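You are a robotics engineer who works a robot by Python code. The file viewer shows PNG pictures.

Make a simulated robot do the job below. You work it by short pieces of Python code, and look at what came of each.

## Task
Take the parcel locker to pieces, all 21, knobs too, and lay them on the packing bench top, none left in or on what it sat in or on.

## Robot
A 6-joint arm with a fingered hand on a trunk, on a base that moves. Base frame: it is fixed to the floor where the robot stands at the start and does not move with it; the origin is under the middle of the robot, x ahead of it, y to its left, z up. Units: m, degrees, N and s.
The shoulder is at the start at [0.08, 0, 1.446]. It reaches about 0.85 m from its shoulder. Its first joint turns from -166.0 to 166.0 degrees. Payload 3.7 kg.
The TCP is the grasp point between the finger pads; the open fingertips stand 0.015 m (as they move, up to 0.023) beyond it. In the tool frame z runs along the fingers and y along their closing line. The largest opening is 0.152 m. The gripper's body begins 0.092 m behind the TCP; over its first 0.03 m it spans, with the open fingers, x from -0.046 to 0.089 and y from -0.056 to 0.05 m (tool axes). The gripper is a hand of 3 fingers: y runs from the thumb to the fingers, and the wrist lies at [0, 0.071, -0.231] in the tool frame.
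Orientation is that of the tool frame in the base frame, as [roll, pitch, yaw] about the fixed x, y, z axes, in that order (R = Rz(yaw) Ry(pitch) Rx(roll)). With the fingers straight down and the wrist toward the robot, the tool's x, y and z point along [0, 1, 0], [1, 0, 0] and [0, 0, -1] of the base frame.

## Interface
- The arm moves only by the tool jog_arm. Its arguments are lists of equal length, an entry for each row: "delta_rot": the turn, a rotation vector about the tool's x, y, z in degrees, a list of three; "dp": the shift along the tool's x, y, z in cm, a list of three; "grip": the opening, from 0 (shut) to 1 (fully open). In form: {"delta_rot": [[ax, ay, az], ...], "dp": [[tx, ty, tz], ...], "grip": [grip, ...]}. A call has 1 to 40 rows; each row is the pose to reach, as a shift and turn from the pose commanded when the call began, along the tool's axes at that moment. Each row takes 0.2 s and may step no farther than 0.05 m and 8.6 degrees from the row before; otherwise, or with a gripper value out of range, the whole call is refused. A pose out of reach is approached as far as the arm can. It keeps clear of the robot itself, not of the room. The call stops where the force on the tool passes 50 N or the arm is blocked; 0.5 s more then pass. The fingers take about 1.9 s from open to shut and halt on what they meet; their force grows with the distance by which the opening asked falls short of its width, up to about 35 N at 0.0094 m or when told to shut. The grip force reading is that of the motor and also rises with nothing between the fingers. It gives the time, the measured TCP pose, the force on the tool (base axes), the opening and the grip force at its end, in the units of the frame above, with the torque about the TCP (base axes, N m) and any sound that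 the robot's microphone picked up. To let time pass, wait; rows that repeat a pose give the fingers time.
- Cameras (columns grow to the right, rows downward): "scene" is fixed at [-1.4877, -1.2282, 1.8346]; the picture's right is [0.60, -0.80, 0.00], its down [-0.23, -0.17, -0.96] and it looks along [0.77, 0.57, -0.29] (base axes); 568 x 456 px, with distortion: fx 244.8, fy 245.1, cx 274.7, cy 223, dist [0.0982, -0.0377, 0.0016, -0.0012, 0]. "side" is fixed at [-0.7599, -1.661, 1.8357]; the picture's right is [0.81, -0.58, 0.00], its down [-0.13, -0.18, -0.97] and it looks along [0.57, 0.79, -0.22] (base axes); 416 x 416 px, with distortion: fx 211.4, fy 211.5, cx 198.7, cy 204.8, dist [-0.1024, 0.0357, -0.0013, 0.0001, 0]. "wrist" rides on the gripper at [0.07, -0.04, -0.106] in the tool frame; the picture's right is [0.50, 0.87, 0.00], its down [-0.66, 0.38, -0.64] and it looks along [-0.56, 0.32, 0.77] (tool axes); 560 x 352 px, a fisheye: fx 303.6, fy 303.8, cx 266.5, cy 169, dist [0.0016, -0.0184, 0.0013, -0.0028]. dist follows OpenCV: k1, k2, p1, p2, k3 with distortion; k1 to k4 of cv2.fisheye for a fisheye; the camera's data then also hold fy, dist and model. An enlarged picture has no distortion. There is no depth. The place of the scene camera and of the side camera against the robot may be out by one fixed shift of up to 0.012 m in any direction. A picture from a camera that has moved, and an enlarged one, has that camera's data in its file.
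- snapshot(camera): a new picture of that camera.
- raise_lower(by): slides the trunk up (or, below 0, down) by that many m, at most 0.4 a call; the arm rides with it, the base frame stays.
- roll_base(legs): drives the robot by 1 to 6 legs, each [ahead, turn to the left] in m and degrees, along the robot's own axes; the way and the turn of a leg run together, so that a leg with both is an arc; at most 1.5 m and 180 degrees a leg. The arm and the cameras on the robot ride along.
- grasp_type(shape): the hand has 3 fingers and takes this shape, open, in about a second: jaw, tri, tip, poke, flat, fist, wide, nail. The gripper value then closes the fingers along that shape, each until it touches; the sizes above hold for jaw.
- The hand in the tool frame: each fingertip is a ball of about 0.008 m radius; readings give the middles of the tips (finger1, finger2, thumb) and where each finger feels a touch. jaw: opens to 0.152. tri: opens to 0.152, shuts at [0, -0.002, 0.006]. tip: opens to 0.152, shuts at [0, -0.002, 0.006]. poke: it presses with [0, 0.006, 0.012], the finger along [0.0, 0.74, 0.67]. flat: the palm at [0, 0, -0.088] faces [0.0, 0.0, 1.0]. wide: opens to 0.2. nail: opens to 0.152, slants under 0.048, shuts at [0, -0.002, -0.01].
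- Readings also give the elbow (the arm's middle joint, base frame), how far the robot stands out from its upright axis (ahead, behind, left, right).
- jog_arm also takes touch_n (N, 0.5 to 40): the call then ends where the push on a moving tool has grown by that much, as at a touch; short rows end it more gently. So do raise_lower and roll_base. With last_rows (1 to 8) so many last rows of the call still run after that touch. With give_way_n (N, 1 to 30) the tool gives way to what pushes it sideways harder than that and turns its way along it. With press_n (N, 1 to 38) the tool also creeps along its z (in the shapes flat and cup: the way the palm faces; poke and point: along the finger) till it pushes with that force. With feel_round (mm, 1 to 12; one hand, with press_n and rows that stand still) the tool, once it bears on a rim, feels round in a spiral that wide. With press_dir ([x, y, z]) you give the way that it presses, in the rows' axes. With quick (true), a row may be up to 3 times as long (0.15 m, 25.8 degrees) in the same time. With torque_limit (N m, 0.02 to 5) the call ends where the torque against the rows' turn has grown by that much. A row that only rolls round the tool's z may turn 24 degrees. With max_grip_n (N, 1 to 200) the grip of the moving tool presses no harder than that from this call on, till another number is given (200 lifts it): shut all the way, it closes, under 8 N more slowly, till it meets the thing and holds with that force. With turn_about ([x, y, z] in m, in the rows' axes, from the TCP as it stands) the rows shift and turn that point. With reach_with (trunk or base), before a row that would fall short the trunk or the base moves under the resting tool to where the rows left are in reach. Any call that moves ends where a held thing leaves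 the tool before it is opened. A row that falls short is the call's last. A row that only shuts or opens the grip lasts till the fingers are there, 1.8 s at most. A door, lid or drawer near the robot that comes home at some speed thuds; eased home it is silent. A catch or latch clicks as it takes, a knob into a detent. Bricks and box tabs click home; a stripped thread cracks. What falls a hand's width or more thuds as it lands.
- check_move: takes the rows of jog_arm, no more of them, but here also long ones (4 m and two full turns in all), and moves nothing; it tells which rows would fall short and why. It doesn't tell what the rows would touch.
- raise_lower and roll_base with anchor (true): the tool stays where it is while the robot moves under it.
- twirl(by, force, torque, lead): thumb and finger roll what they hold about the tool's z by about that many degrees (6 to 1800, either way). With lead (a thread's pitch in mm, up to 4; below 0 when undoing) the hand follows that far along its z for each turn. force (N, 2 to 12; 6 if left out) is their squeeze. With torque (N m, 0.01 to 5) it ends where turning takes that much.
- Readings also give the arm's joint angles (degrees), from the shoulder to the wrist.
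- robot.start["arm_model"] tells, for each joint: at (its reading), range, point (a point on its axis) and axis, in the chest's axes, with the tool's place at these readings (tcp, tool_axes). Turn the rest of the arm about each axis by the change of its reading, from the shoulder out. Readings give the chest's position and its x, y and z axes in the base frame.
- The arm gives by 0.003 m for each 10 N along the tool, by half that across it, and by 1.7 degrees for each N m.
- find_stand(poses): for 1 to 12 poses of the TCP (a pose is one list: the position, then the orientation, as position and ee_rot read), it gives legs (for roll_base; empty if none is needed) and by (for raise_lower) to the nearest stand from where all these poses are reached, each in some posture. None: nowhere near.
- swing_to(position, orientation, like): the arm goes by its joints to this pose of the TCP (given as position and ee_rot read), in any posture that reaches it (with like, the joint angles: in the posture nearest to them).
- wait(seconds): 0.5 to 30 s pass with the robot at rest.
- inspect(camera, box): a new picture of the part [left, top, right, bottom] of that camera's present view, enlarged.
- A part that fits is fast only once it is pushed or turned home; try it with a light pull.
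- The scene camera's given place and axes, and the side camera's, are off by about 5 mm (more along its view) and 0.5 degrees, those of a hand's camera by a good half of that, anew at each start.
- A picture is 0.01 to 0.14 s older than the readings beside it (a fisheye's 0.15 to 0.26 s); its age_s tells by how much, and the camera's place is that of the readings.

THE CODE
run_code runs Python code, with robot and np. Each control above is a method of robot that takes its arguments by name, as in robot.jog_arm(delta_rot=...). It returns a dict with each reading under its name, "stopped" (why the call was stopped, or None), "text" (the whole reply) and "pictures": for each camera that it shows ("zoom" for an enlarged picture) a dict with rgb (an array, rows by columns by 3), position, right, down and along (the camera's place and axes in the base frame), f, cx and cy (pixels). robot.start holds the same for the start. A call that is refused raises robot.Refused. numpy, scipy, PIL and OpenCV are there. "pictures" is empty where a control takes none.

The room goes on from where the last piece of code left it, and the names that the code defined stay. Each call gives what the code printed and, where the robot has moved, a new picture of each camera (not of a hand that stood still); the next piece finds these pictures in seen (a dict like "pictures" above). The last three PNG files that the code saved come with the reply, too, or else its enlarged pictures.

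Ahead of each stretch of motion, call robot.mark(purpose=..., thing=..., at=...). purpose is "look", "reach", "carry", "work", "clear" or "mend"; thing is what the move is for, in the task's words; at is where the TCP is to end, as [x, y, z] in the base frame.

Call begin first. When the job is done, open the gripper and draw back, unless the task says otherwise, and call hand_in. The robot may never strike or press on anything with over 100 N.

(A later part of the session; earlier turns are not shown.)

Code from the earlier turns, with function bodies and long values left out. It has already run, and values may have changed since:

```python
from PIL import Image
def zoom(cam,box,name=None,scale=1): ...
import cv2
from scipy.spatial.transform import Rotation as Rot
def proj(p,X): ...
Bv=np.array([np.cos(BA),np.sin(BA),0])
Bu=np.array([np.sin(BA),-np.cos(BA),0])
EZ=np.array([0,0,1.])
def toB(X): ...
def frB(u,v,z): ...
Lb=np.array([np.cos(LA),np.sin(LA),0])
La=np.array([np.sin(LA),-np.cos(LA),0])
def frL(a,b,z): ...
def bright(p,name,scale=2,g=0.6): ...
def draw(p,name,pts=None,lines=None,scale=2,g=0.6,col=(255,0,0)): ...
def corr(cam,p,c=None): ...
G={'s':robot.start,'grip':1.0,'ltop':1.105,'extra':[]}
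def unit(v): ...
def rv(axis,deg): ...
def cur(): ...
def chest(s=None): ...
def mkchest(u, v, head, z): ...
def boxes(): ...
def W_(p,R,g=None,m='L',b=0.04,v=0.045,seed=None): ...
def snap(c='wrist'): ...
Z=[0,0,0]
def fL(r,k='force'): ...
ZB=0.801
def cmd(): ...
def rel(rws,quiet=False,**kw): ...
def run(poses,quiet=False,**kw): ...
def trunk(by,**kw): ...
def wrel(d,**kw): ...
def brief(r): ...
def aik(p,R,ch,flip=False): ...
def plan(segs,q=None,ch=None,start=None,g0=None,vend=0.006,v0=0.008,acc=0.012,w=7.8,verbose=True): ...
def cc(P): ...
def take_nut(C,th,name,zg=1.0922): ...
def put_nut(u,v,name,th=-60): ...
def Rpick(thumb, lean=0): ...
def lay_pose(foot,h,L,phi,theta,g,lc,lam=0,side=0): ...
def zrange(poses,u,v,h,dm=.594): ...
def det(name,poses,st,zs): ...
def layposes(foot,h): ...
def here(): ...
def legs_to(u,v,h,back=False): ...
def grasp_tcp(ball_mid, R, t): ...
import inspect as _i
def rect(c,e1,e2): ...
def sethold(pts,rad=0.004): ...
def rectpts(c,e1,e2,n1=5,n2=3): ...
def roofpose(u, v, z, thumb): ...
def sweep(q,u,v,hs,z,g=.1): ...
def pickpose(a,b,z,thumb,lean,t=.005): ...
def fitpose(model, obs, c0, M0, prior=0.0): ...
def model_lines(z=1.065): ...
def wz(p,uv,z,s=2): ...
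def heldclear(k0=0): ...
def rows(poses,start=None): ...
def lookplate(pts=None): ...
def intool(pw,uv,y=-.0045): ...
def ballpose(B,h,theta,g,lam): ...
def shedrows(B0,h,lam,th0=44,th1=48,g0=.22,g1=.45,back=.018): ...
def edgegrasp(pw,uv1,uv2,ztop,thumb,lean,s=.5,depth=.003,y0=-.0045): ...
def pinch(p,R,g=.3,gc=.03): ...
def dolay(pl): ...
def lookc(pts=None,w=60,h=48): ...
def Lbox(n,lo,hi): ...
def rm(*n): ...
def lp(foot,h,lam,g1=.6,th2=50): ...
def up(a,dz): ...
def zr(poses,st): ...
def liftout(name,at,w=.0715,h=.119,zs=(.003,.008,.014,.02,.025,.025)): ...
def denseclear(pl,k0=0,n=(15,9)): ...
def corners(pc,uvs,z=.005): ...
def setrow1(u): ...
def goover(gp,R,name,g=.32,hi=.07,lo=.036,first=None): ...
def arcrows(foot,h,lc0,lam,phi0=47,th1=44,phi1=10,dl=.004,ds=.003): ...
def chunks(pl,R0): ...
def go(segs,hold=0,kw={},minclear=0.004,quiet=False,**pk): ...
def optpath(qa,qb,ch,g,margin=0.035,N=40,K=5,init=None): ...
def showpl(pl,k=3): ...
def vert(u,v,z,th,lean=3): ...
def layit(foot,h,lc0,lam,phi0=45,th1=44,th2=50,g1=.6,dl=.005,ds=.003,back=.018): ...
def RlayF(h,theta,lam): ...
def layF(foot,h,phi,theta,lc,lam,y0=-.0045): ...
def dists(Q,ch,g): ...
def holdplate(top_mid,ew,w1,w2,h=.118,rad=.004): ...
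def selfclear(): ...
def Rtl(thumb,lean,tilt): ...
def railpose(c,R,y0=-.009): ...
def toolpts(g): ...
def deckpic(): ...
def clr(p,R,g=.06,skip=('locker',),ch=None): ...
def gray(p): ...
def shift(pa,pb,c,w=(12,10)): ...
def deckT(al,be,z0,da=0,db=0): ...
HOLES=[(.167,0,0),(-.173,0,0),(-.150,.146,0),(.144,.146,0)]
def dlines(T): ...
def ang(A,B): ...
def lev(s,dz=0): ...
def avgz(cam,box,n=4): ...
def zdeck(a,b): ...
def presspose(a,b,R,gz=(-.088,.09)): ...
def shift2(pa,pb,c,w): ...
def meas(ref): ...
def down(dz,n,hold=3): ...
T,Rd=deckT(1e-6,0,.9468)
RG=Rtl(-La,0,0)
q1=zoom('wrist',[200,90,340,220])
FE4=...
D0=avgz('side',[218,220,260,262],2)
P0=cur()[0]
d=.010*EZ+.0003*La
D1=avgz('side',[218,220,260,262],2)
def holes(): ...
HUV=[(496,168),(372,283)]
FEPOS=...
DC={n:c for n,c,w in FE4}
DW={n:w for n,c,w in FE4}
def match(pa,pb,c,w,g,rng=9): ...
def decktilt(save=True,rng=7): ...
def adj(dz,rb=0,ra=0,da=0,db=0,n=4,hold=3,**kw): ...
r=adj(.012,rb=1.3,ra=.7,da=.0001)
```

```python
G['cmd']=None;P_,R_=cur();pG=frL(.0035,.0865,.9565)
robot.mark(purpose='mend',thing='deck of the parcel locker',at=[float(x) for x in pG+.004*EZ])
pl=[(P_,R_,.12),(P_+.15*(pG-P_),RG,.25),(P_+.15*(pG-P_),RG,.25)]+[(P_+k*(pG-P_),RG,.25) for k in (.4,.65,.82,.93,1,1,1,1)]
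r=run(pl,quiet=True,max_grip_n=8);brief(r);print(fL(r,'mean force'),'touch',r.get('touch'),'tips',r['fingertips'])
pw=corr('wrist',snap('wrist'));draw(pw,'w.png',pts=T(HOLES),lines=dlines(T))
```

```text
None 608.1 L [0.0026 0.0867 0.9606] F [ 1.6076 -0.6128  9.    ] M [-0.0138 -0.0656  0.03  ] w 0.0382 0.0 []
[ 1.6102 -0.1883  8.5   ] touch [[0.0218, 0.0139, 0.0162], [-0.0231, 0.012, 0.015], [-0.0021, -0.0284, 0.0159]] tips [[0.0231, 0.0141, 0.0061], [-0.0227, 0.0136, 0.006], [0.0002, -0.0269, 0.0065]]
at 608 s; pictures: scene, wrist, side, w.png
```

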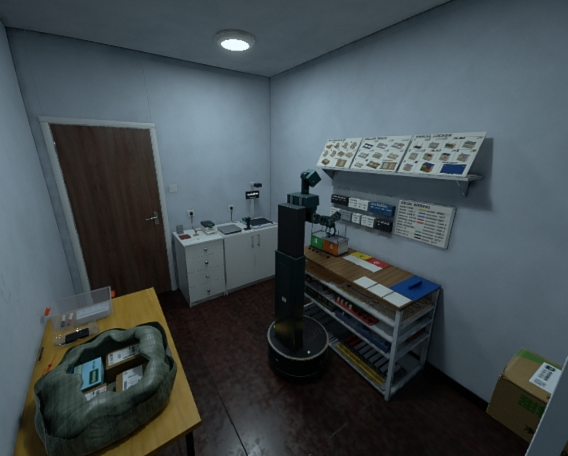

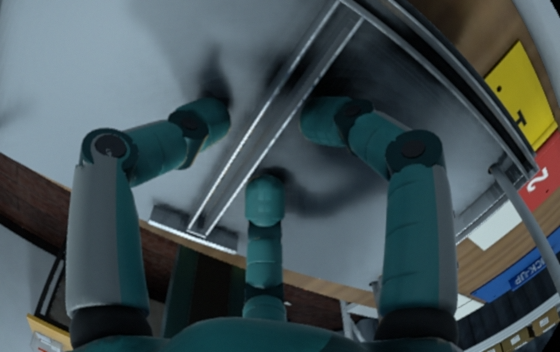

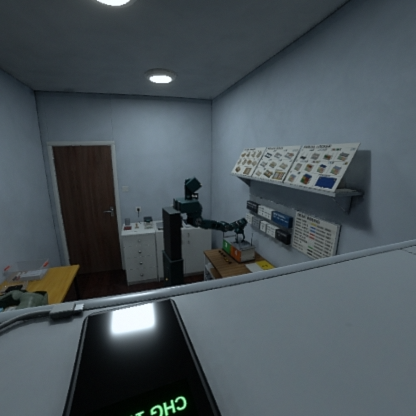

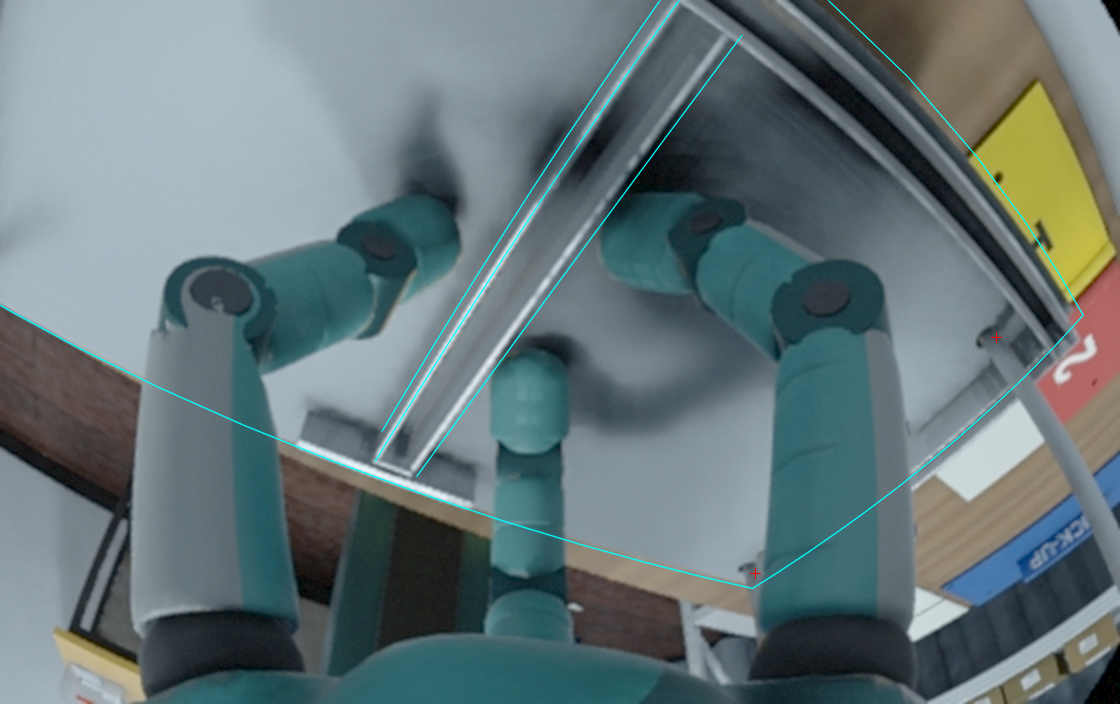

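```python
r=rel([((0,-.0015,0),Z,.2)]+[((0,-.0015,0),Z,0.)]*2,max_grip_n=8,quiet=True);brief(r);print(fL(r,'mean force'),'touch',r.get('touch'),'tips',r['fingertips'])
r=rel([((0,0,0),Z,0.)]*4,max_grip_n=200,quiet=True);brief(r);print(fL(r,'mean force'),'touch',r.get('touch'),'tips',r['fingertips'],r['ee_rot'])
q1=zoom('wrist',[200,90,340,220]);bright(q1,'a.png',scale=1.5);holes()
```

```text
None 609.4 L [0.0018 0.0867 0.9596] F [ 0.5597 -0.1636  4.1   ] M [-0.0329  0.1258  0.01  ] w 0.0289 8.1 []
[1.2341 0.2611 4.04  ] touch [[0.0137, 0.0006, 0.0033], [-0.014, 0.0015, 0.0033], [-0.0006, -0.0158, 0.01]] tips [[0.0138, 0.008, 0.0034], [-0.0137, 0.0082, 0.0029], [0.0, -0.0174, 0.0036]]
None 610.7 L [0.004  0.0874 0.96  ] F [ 4.5281 -1.5021  6.1   ] M [-0.0269  0.024  -0.01  ] w 0.024 35.1 []
[ 3.942  -0.4874  5.47  ] touch [[0.006, -0.0011, 0.0059], [-0.0064, -0.001, 0.006], [-0.0004, -0.0143, 0.0061]] tips [[0.0069, 0.0038, 0.0007], [-0.0068, 0.0042, 0.0009], [-0.0003, -0.0194, 0.0037]] [-179.9, -0.2, -14.7]
at 611 s; pictures: scene, wrist, side, a.png, h.png
```

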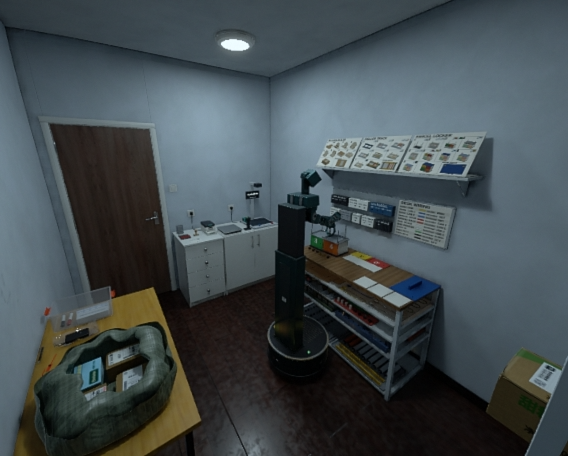

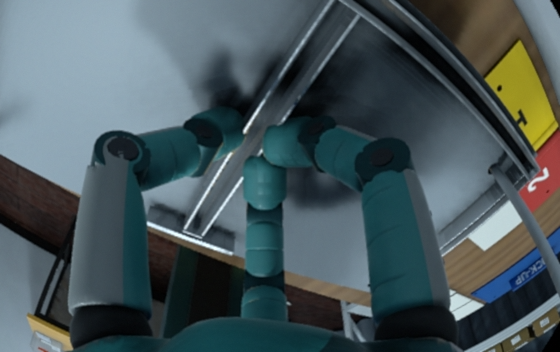

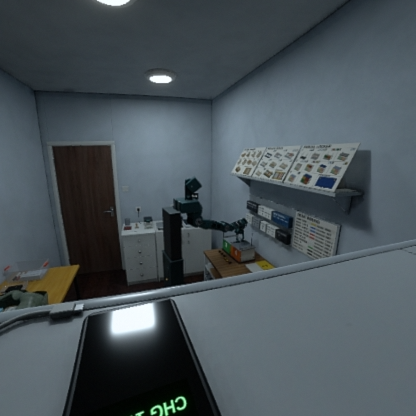

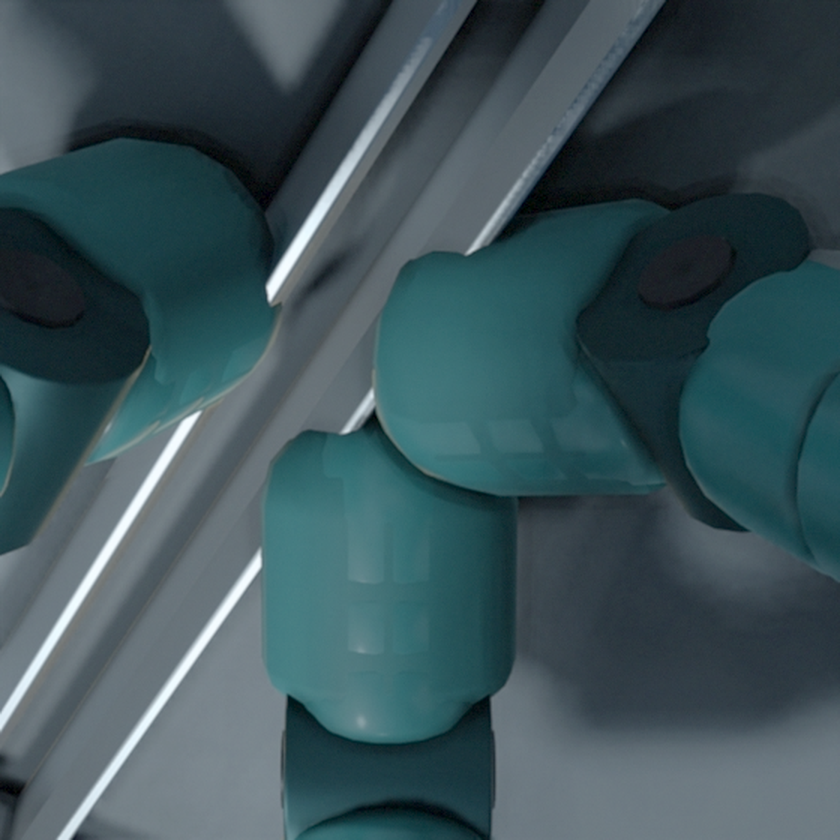

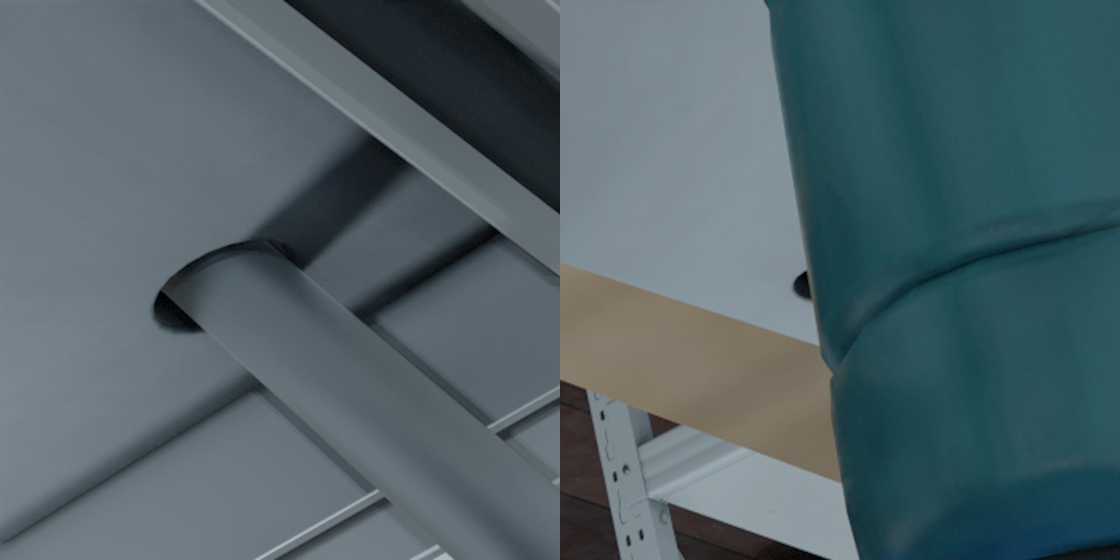

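```python
D0=avgz('side',[218,220,260,262],2);P0=cur()[0]
robot.mark(purpose='carry',thing='deck of the parcel locker',at=[float(x) for x in P0+.16*EZ])
s_=.0024*La
r=wrel([s_*.6+.002*EZ,s_+.004*EZ,s_+.007*EZ,s_+.010*EZ,s_+.013*EZ]+[s_+.015*EZ]*5,quiet=True);brief(r);print(fL(r,'mean force'),'touch',r.get('touch'),'tips',r['fingertips'],r['ee_rot'])
decktilt(rng=9);holes()
```

```text
None 613.2 L [0.005  0.0861 0.9691] F [ 2.1789  0.3638 -4.6   ] M [ 0.0203 -0.0774  0.02  ] w 0.023 35.1 []
[ 1.5994  0.1293 -4.17  ] touch [[0.0061, -0.0012, 0.0061], [-0.0057, -0.0009, 0.006], [0.0, -0.0151, 0.0052]] tips [[0.0069, 0.0038, 0.0007], [-0.0068, 0.0042, 0.0009], [-0.0003, -0.0194, 0.0037]] [179.8, 0.2, -14.5]
h 9.1 [('FLc', 1.8, 0.02), ('lrF', 1.9, 0.11), ('lrR', 1.2, 0.05), ('BR', -1.7, 0.02), ('FR', -1.2, 0.02), ('FRrail', -1.3, 0.04), ('stop', 0.2, 0.02)]
 off 0.0  right-up -0.50 deg, rear-up -0.19 deg
at 613 s; pictures: scene, wrist, side, s.png, h.png
```

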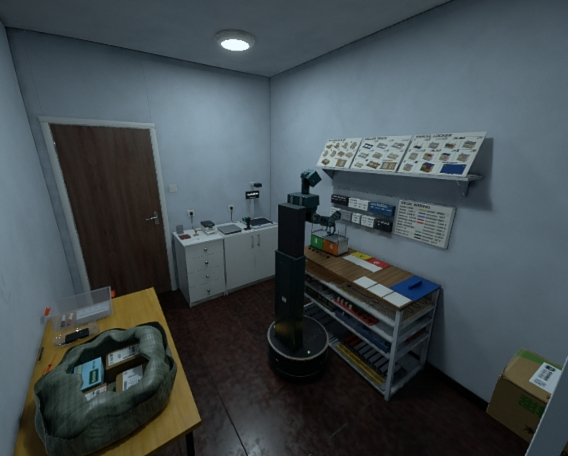

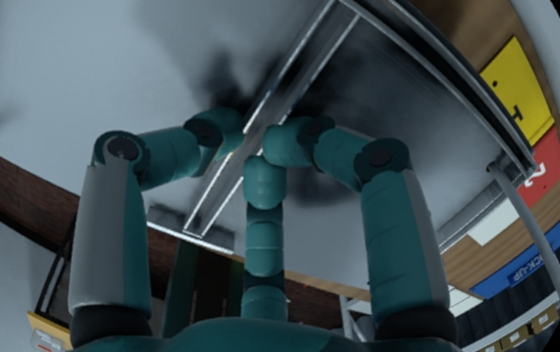

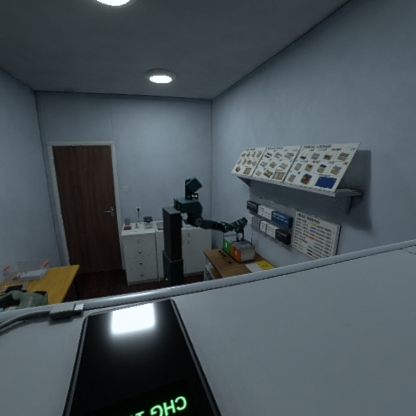

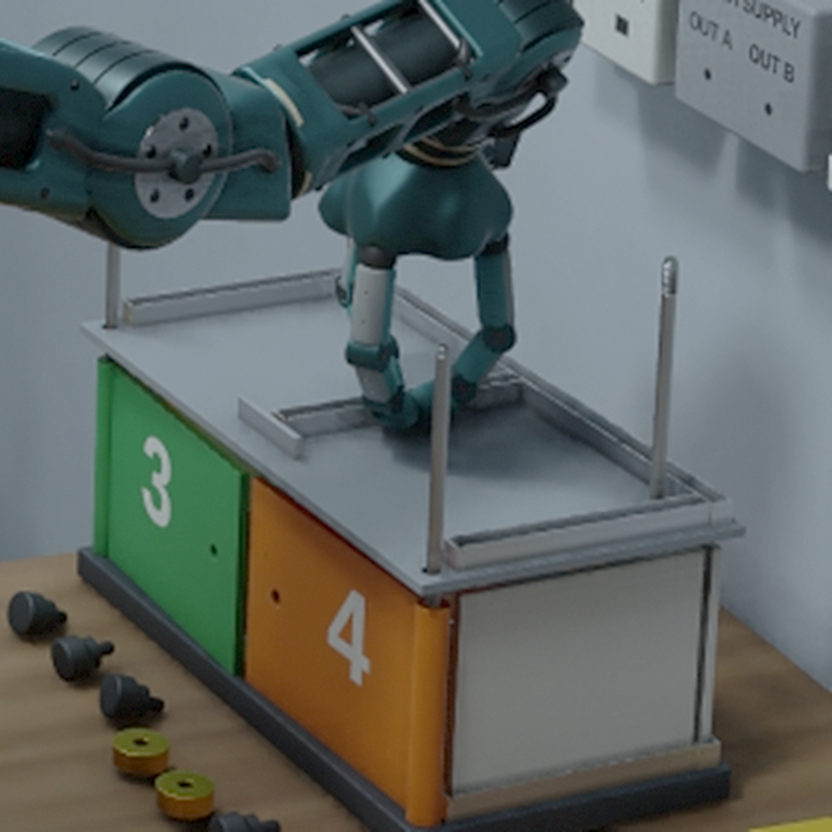

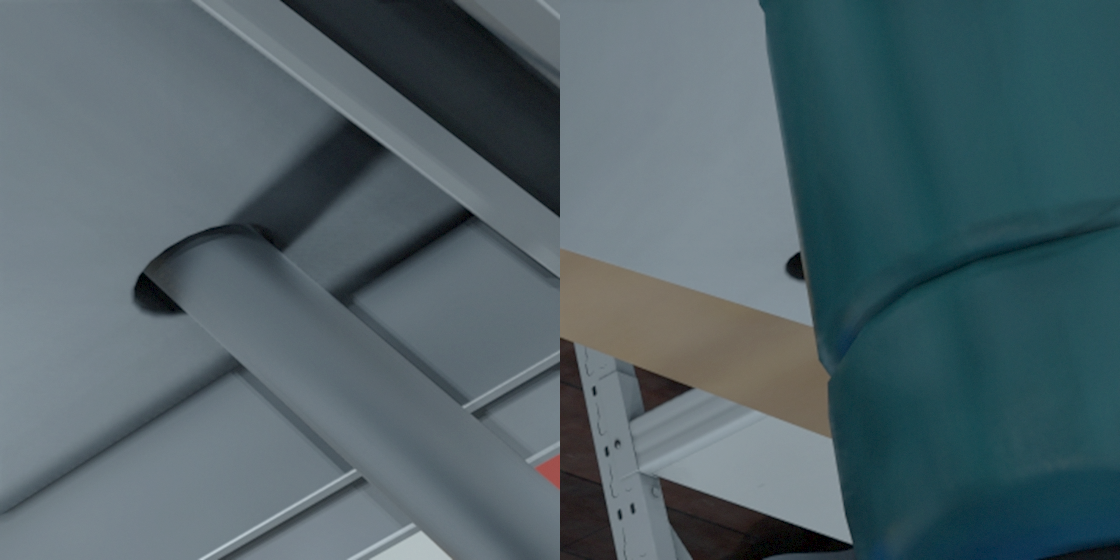

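```python
s_=.0018*La+.0003*Lb
r=wrel([s_*.7+.001*EZ,s_+.003*EZ,s_+.006*EZ,s_+.009*EZ]+[s_+.011*EZ]*6,quiet=True);brief(r);print(fL(r,'mean force'),'touch',r.get('touch'),'tips',r['fingertips'],r['ee_rot'])
decktilt(rng=9);holes()
```

```text
None 615.7 L [0.004  0.0862 0.9804] F [ 1.1355  0.4007 -3.2   ] M [-0.0092 -0.0438  0.02  ] w 0.0238 34.8 []
[ 0.2729  0.1025 -4.05  ] touch [[0.0068, -0.0009, 0.0054], [-0.0066, -0.0012, 0.0049], [0.0006, -0.0139, 0.0031]] tips [[0.0071, 0.0039, 0.0023], [-0.0068, 0.0042, 0.0009], [-0.0003, -0.0194, 0.0037]] [179.9, 0.2, -14.5]
h 20.4 [('FLc', 4.6, 0.02), ('lrF', 4.3, 0.15), ('lrR', 3.7, 0.1), ('BR', -4.0, 0.04), ('FR', -3.3, 0.02), ('FRrail', -3.4, 0.05), ('stop', 0.8, 0.04)]
 off 0.2  right-up -1.28 deg, rear-up -0.25 deg
at 616 s; pictures: scene, wrist, side, s.png, h.png
```

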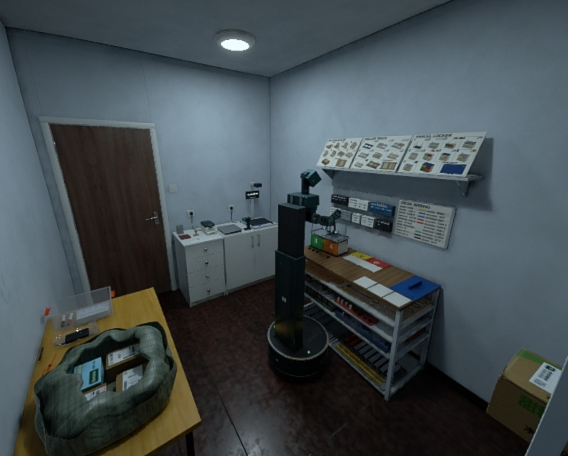

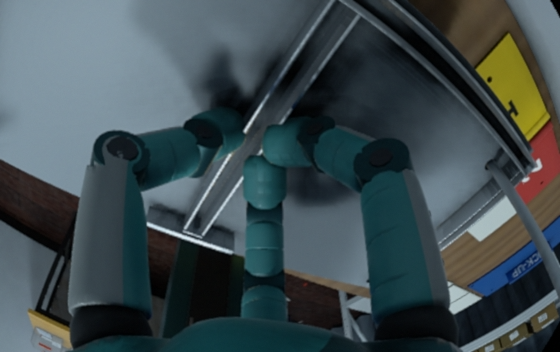

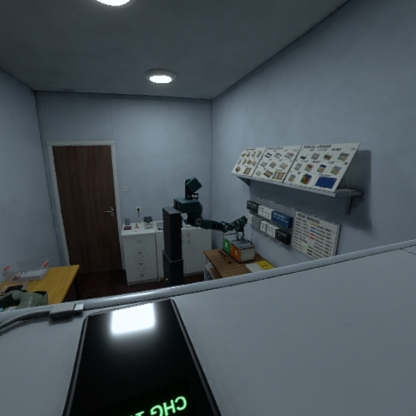

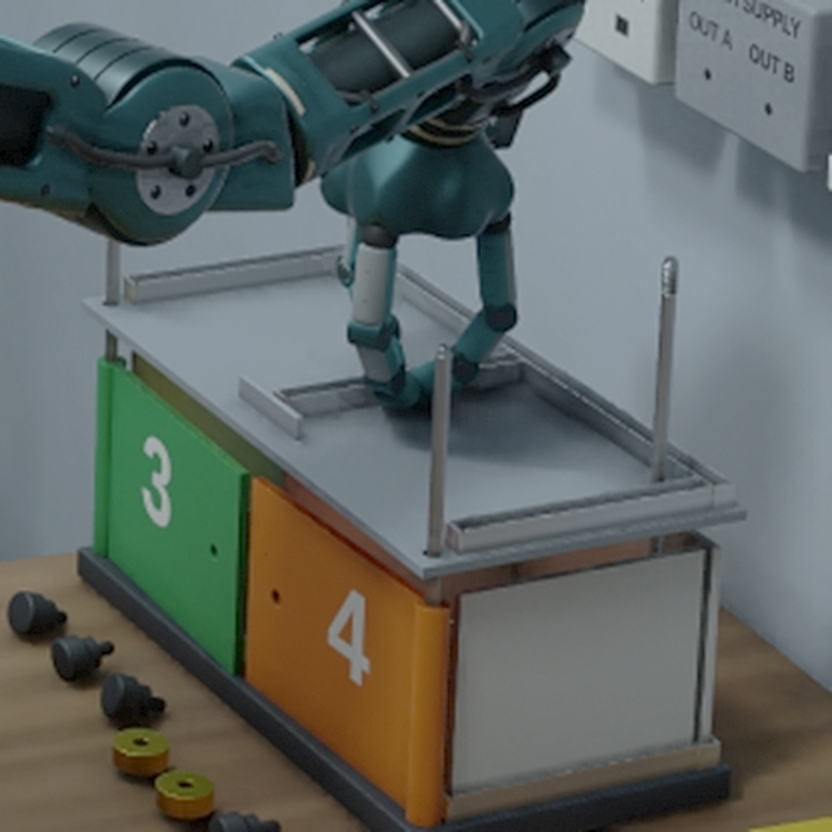

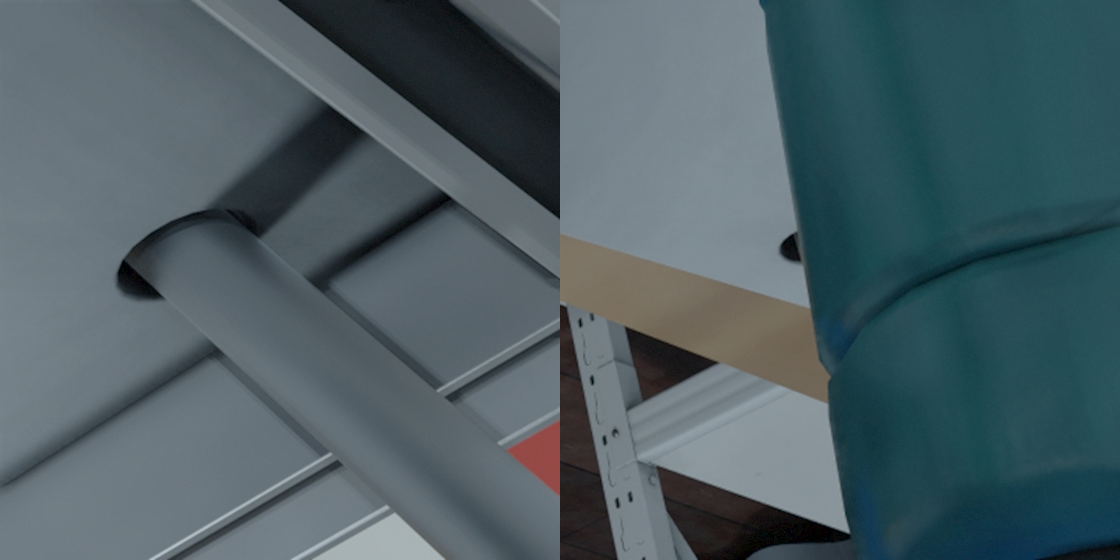

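```python
r=adj(.014,rb=-1.4,ra=.25,da=.0006,db=.0002,n=5,hold=4);decktilt(rng=9);holes()
```

```text
None 618.0 L [0.0057 0.0864 0.9945] F [-0.5597  0.1636 -3.7   ] M [ 0.    0.   -0.01] w 0.0238 35.0 []
  mean [-0.1085 -0.0594 -4.3   ] [[0.0064, -0.0013, 0.0054], [-0.0062, -0.0004, 0.0045], [0.0001, -0.0142, 0.0046]]
h 34.5 [('FLc', 1.4, 0.03), ('lrF', 1.2, 0.12), ('lrR', 1.6, 0.07), ('BR', 0.8, 0.05), ('FR', 0.1, 0.04), ('FRrail', 0.4, 0.12), ('stop', 1.2, 0.04)]
 off 1.0  right-up -0.17 deg, rear-up 0.12 deg
at 618 s; pictures: scene, wrist, side, s.png, h.png
```

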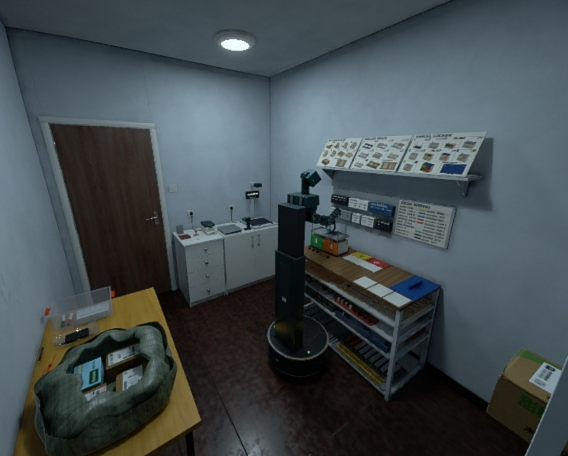

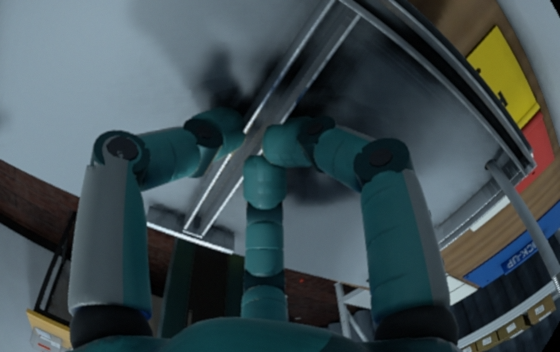

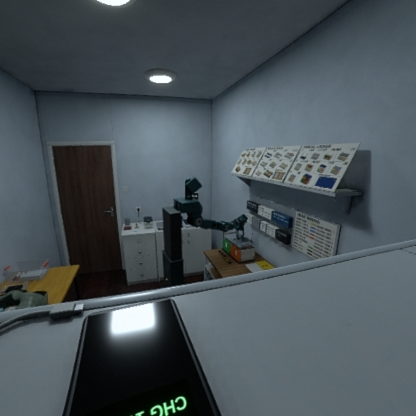

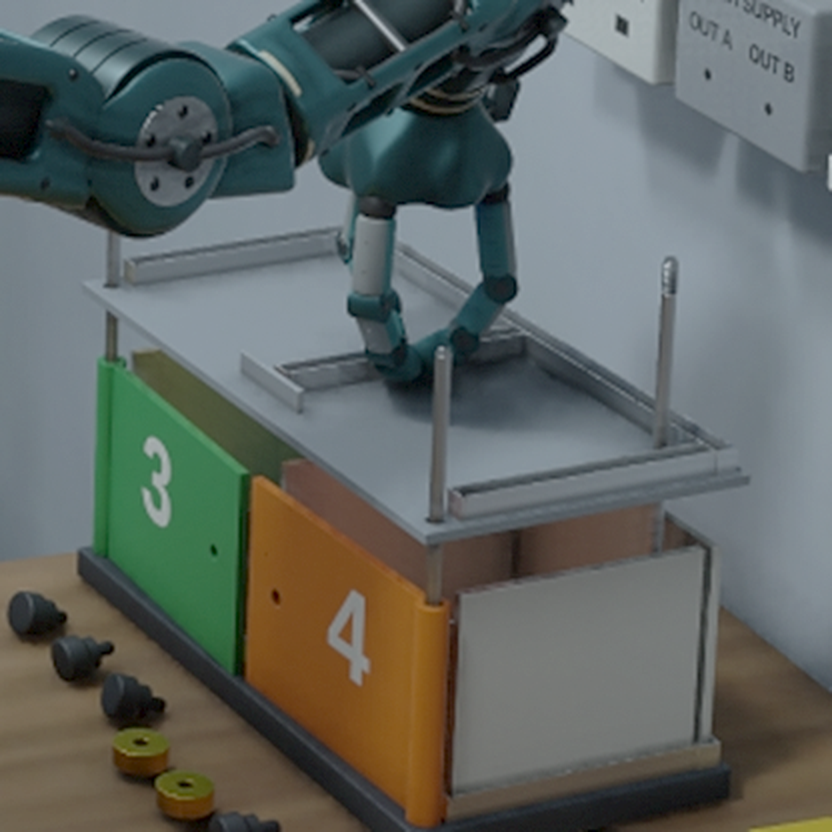

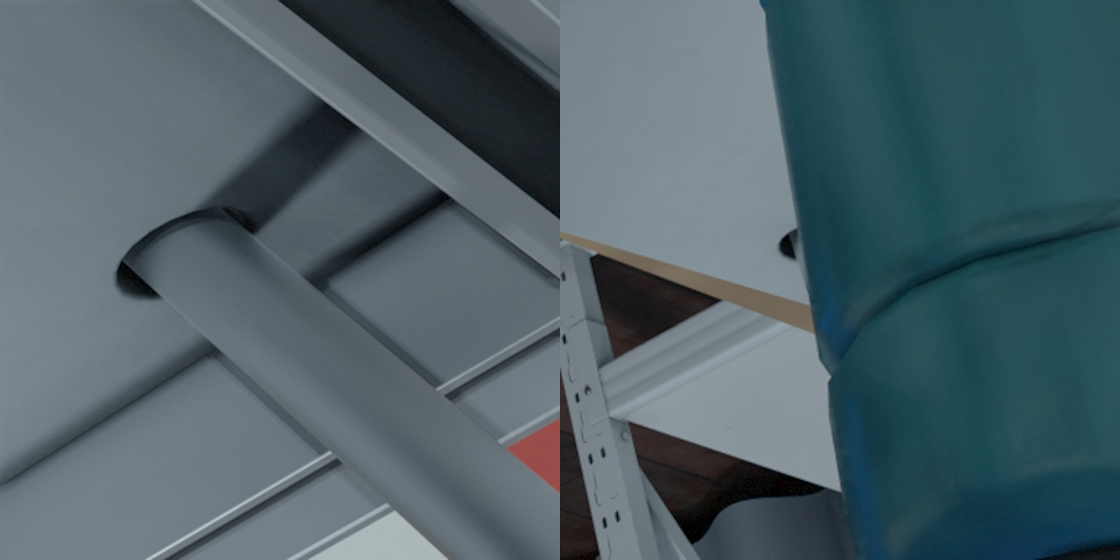

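```python
r=trunk(.035,touch_n=2.5);brief(r);t_=decktilt(rng=9);holes()
```

```text
{'stopped': None, 'time': 621.0, 'position': [0.7751, -0.2477, 1.0303], 'force': [-0.8, -0.6, -3.9], 'moment': [-0.03, 0.03, 0.01], 'width': 0.0238, 'finger_force': 35.2, 'joint angles': [-11.1, 63.2, 0.0, 41.2, 37.1, -92.0, 110.3]} L [0.0052 0.0863 1.0303] B [0.2092 0.3198 1.0303] chest z 1.3546
   touch : [[0.0059, -0.0006, 0.005], [-0.0059, -0.0001, 0.0056], [-0.0001, -0.0137, 0.0042]]
   stops so far : 1
None 621.0 L [0.0052 0.0863 1.0303] F [ 0.7831 -0.6219 -3.9   ] M [-0.0214 -0.0366  0.01  ] w 0.0238 35.2 []
h 70.3 [('FLc', 0.1, 0.08), ('lrF', -0.1, 0.17), ('lrR', 0.2, 0.16), ('BR', -1.0, 0.04), ('FR', -1.5, 0.08), ('FRrail', -1.0, 0.28), ('stop', 0.1, 0.1)]
 off -0.4  right-up -0.21 deg, rear-up 0.05 deg
at 621 s; pictures: scene, wrist, side, s.png, h.png
```

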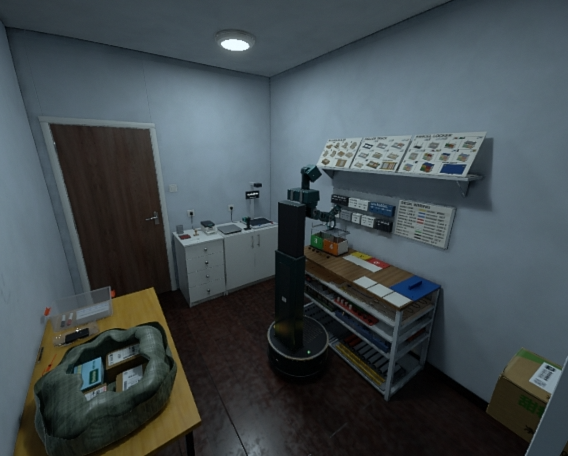

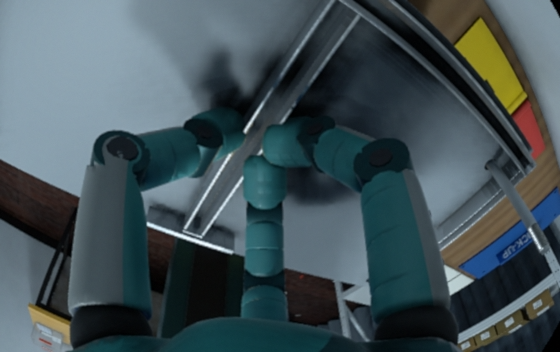

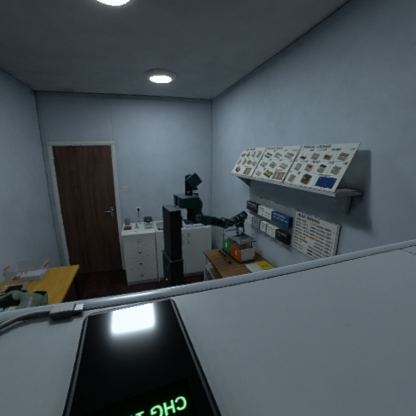

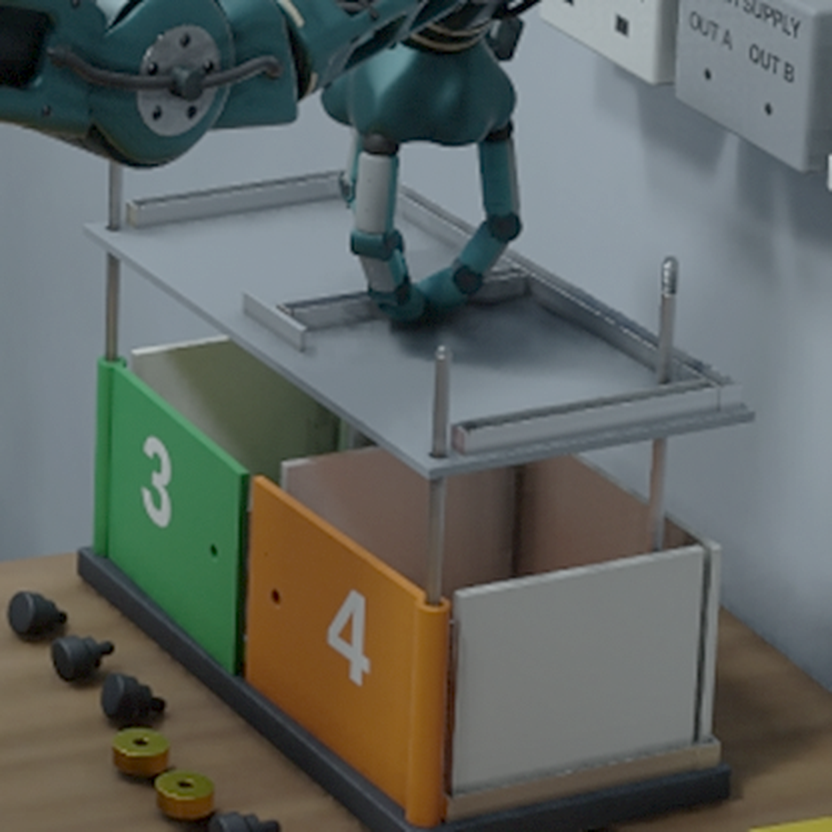

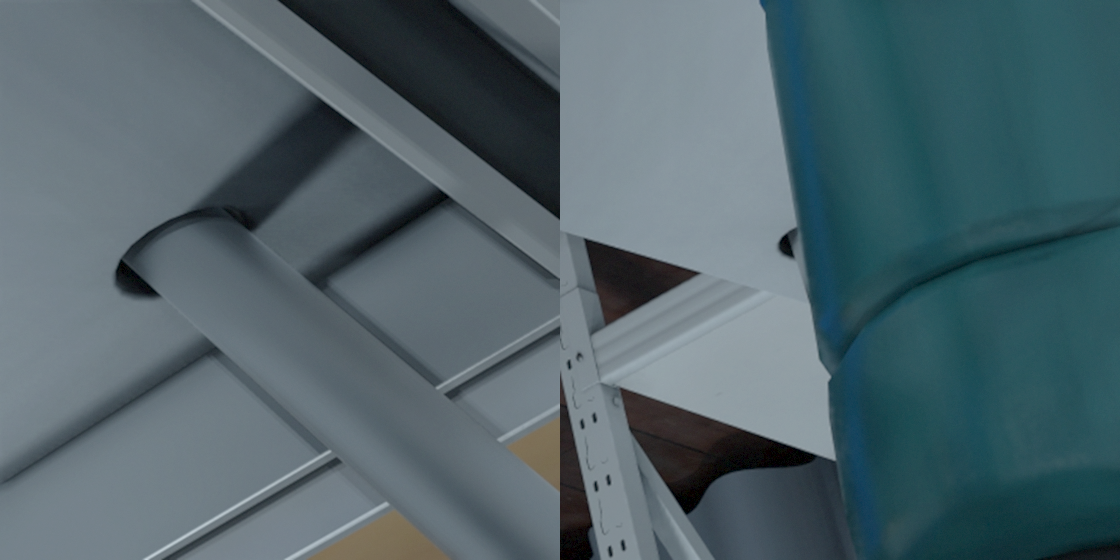

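```python
r=trunk(.115,touch_n=2.5);brief(r)
ps=corr('side',zoom('side',[214,205,264,255]));bright(ps,'s.png');holes()
```

```text
{'stopped': None, 'time': 628.9, 'position': [0.7749, -0.2485, 1.1451], 'force': [0.5, -0.2, -3.2], 'moment': [-0.01, 0.01, 0.04], 'width': 0.0238, 'finger_force': 35.0, 'joint angles': [-11.2, 63.3, 0.0, 40.7, 37.1, -91.7, 110.0]} L [0.0061 0.0863 1.1451] B [0.21   0.3199 1.1451] chest z 1.4694
   touch : [[0.0059, -0.001, 0.0046], [-0.006, -0.0014, 0.0048], [-0.0004, -0.0137, 0.004]]
   stops so far : 1
None 628.9 L [0.0061 0.0863 1.1451] F [ 0.0668  0.5344 -3.2   ] M [-0.0071 -0.0122  0.04  ] w 0.0238 35.0 []
at 629 s; pictures: scene, wrist, side, s.png, h.png
```

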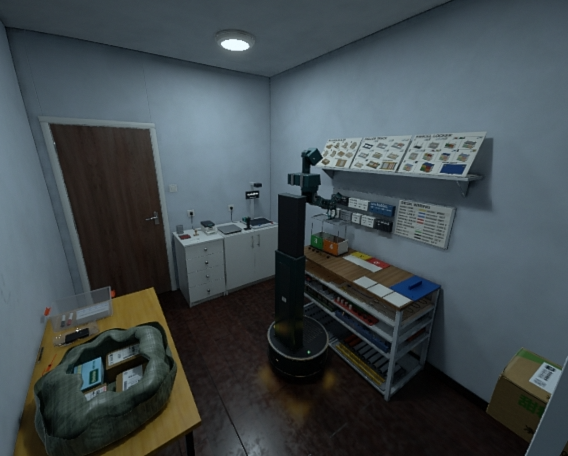

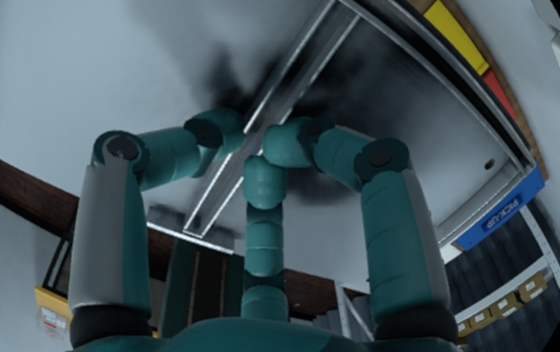

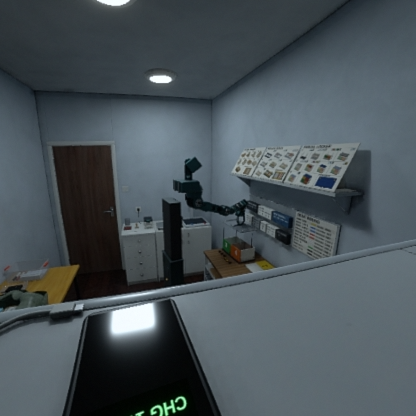

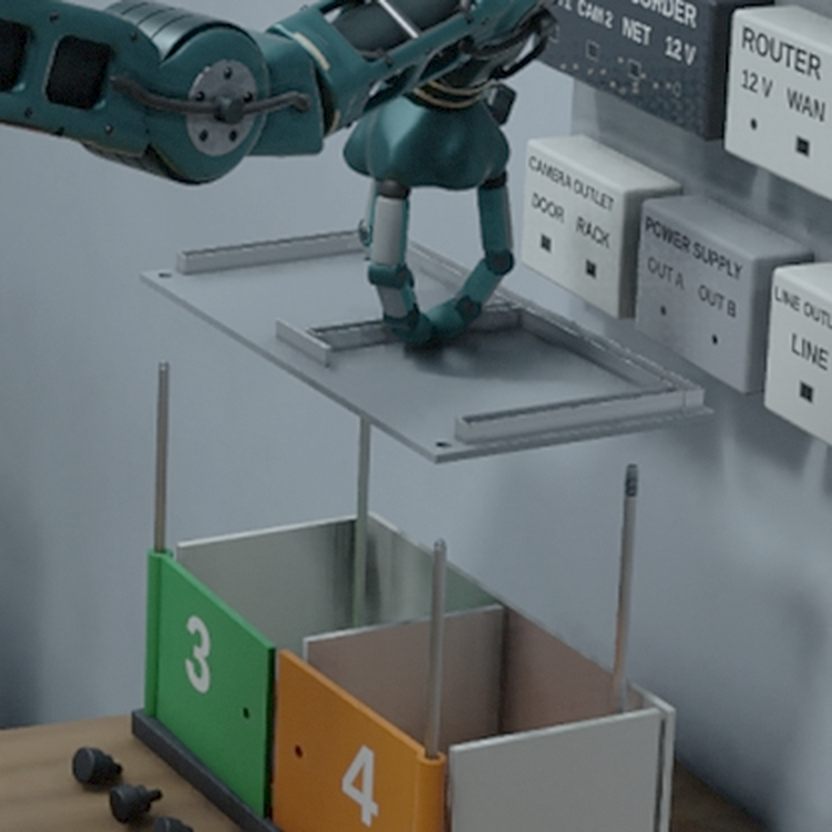

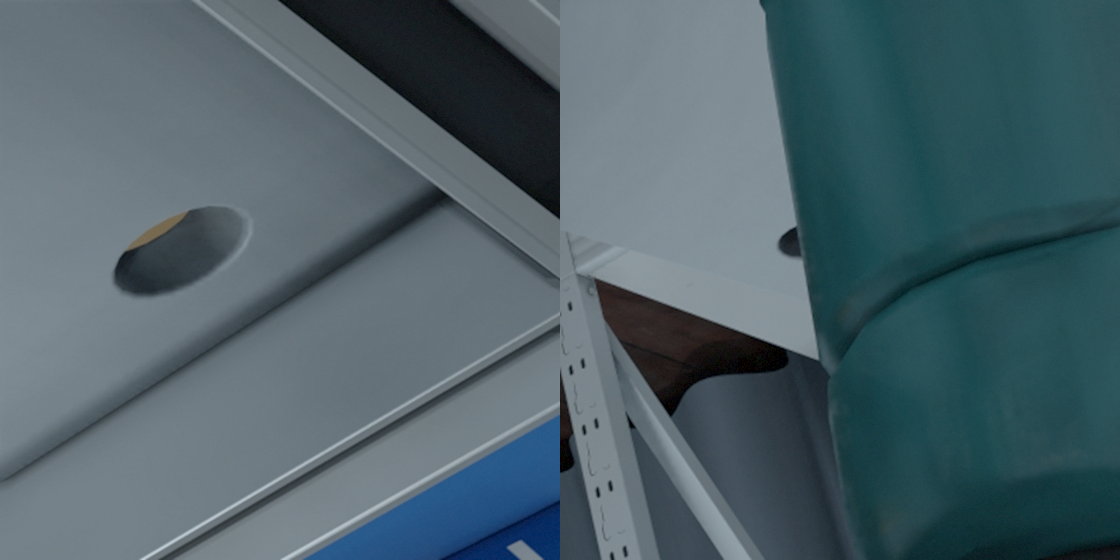

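```python
print(here())
```

```text
(np.float64(0.48544449837886255), np.float64(-0.3026766936474145), np.float64(8.8542689756288))
at 629 s; pictures: none, as the robot has not moved
```

```python
G['cmd']=None;P_,R_=cur();zc=P_[2]-.018
DCN=frL(-.003,.083,zc)
sethold(rectpts(DCN,.181*La,.095*Lb,13,7),.004)
HC=R_.T@(DCN-P_)
G['ltop']=.94;rm('fenceR');G['upright']=None
OUT=np.array([DCN+x*.181*La+y*.095*Lb+.003*EZ for x,y in [(-1,-1),(1,-1),(1,1),(-1,1),(-1,-1)]]);OUTt=(OUT-P_)@R_
draw(ps,'s.png',lines=[OUT]);pc=corr('scene',zoom('scene',[300,200,360,250]));draw(pc,'b.png',lines=[OUT])
yaw0=np.degrees(np.arctan2(np.cross(La,-Bv)[2],La@-Bv));print('yaw',yaw0)
RL=R_.copy()
def deckpose(c,yaw,tilt=0):
    R=rv(EZ,yaw)@RL
    if tilt: R=rv(np.cross(EZ,-unit(.57*Bu+.82*Bv)),tilt)@R
    return c-R@HC,R
u0,v0,h0=here()
for hd in [-20,-30,-35,-40]:
    for tl in [0,2,3,4]:
        p,R=deckpose(frB(.872,.343,ZB+.003),yaw0,tl);q,d=aik(p,R,mkchest(u0,v0,hd,1.07));print(hd,tl,round(d,4),None if q is None else q.round(0))
```

```text
yaw -95.07624477767204
-20 0 0.6141 None
-20 2 0.6055 [ 16.  79.  22.  23. -67. 141.]
-20 3 0.6012 [ 16.  75.  30.  23. -70. 142.]
-20 4 0.597 [ 16.  73.  35.  23. -72. 143.]
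-30 0 0.6116 None
-30 2 0.603 [  5.  77.  27.  22. -70. 143.]
-30 3 0.5987 [  5.  74.  33.  22. -72. 144.]
-30 4 0.5945 [  5.  72.  37.  22. -73. 145.]
-35 0 0.6114 None
-35 2 0.6028 [ -1.  76.  27.  22. -70. 144.]
-35 3 0.5985 [ -1.  74.  33.  21. -71. 145.]
-35 4 0.5942 [ -1.  72.  37.  21. -73. 145.]
-40 0 0.6118 None
-40 2 0.6032 [ -7.  77.  27.  21. -69. 145.]
-40 3 0.5989 [ -7.  74.  32.  21. -71. 145.]
-40 4 0.5947 [ -7.  72.  37.  21. -72. 146.]
at 629 s; pictures: s.png, b.png
```

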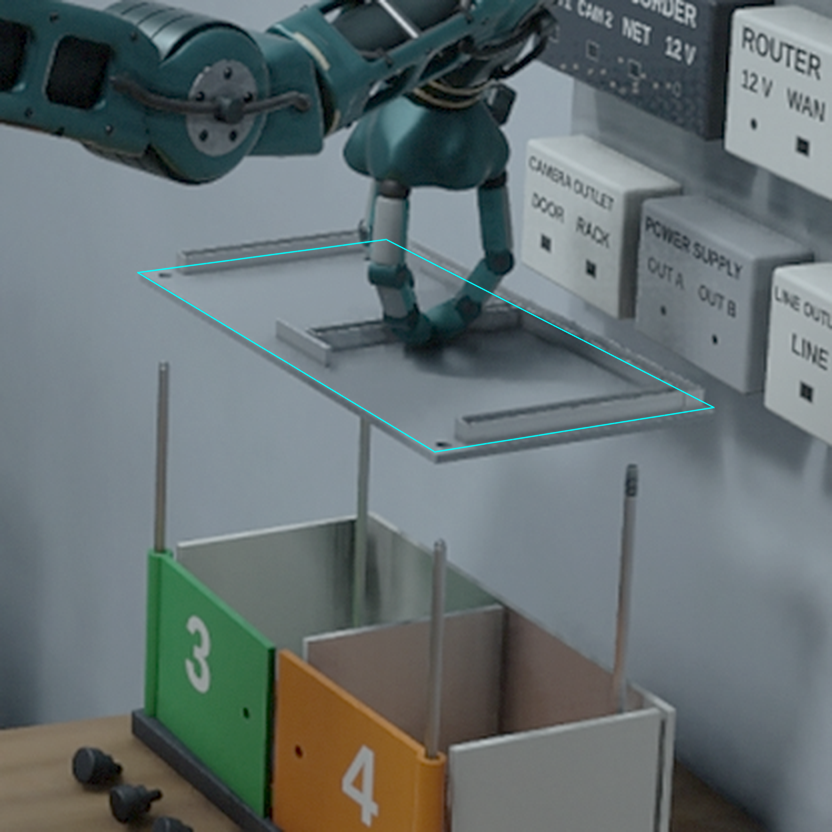

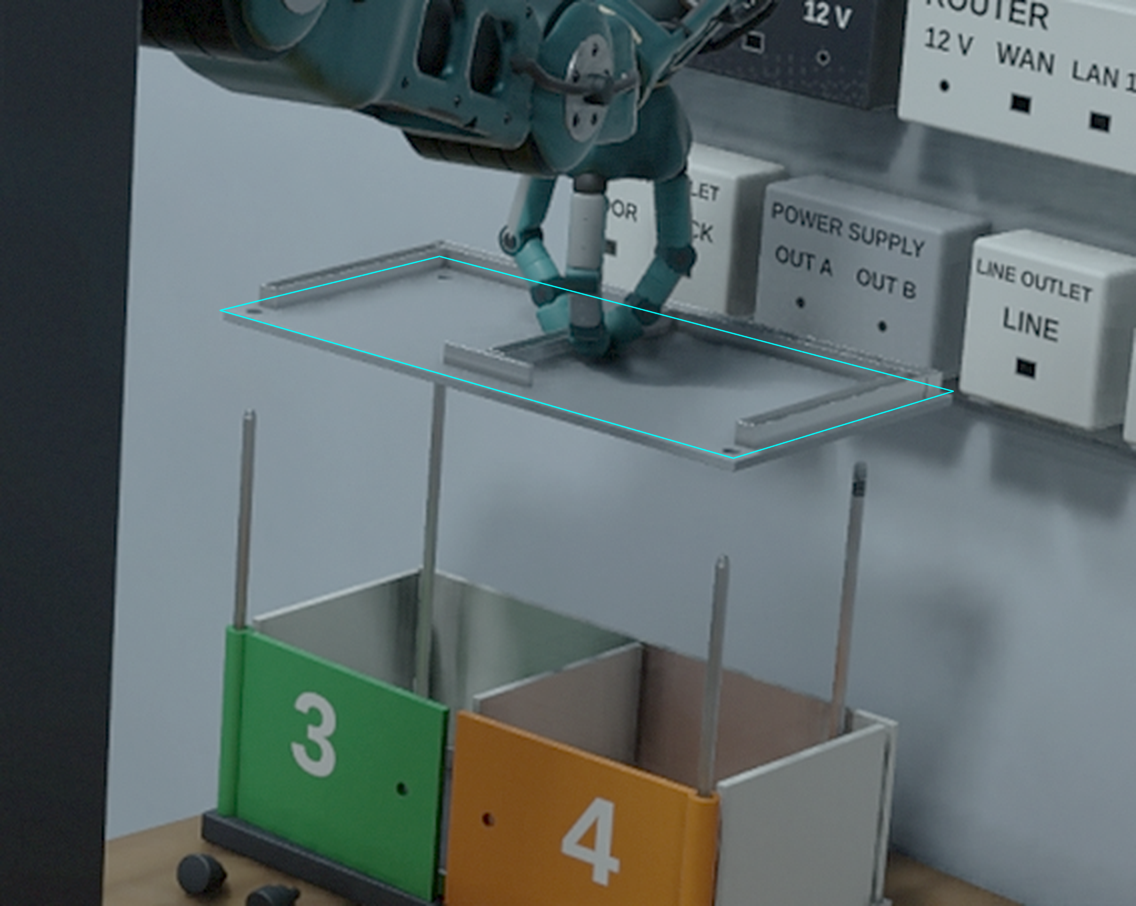

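```python
HD=-25;dh=HD-h0;C0_=frB(u0,v0,0)
pT,RT=deckpose(frB(.872,.343,ZB+.003),yaw0,3.5)
cT=frB(.872,.343,0)
c2=C0_+.55*unit(cT-C0_);c1=C0_+rv(EZ,-dh)@(c2-C0_)
p1,R1=deckpose(c1+(zc+.03)*EZ,yaw0-dh,0)
segs=[W_(p1,R1,0.,v=.028)]
pl=plan(segs,start=cmd(),w=4.5);print(toB(p1))
q1_=G['QR'][-1];print(sweep(q1_,u0,v0,np.linspace(h0,HD,12),chest()[0][2]))
Dd=dists(G['QR'],chest(),.1)[0];print([(b[0],round(float(Dd[:,:,k].min()),3)) for k,b in enumerate(boxes()) if Dd[:,:,k].min()<.08],Dd[:,:,-1].min())
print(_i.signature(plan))
```

```text
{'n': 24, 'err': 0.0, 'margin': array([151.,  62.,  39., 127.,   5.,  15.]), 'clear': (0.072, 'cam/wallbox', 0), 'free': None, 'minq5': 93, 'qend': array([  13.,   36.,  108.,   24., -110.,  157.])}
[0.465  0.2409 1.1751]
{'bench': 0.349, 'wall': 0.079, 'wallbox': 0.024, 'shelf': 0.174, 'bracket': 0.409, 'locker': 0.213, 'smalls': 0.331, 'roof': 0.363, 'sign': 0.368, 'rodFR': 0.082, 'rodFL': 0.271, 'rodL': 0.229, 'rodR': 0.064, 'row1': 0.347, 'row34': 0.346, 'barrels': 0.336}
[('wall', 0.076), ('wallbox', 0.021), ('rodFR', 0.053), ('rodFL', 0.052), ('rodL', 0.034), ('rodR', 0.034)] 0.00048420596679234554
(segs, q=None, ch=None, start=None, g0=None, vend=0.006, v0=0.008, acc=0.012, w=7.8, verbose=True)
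at 629 s; pictures: none, as the robot has not moved
```

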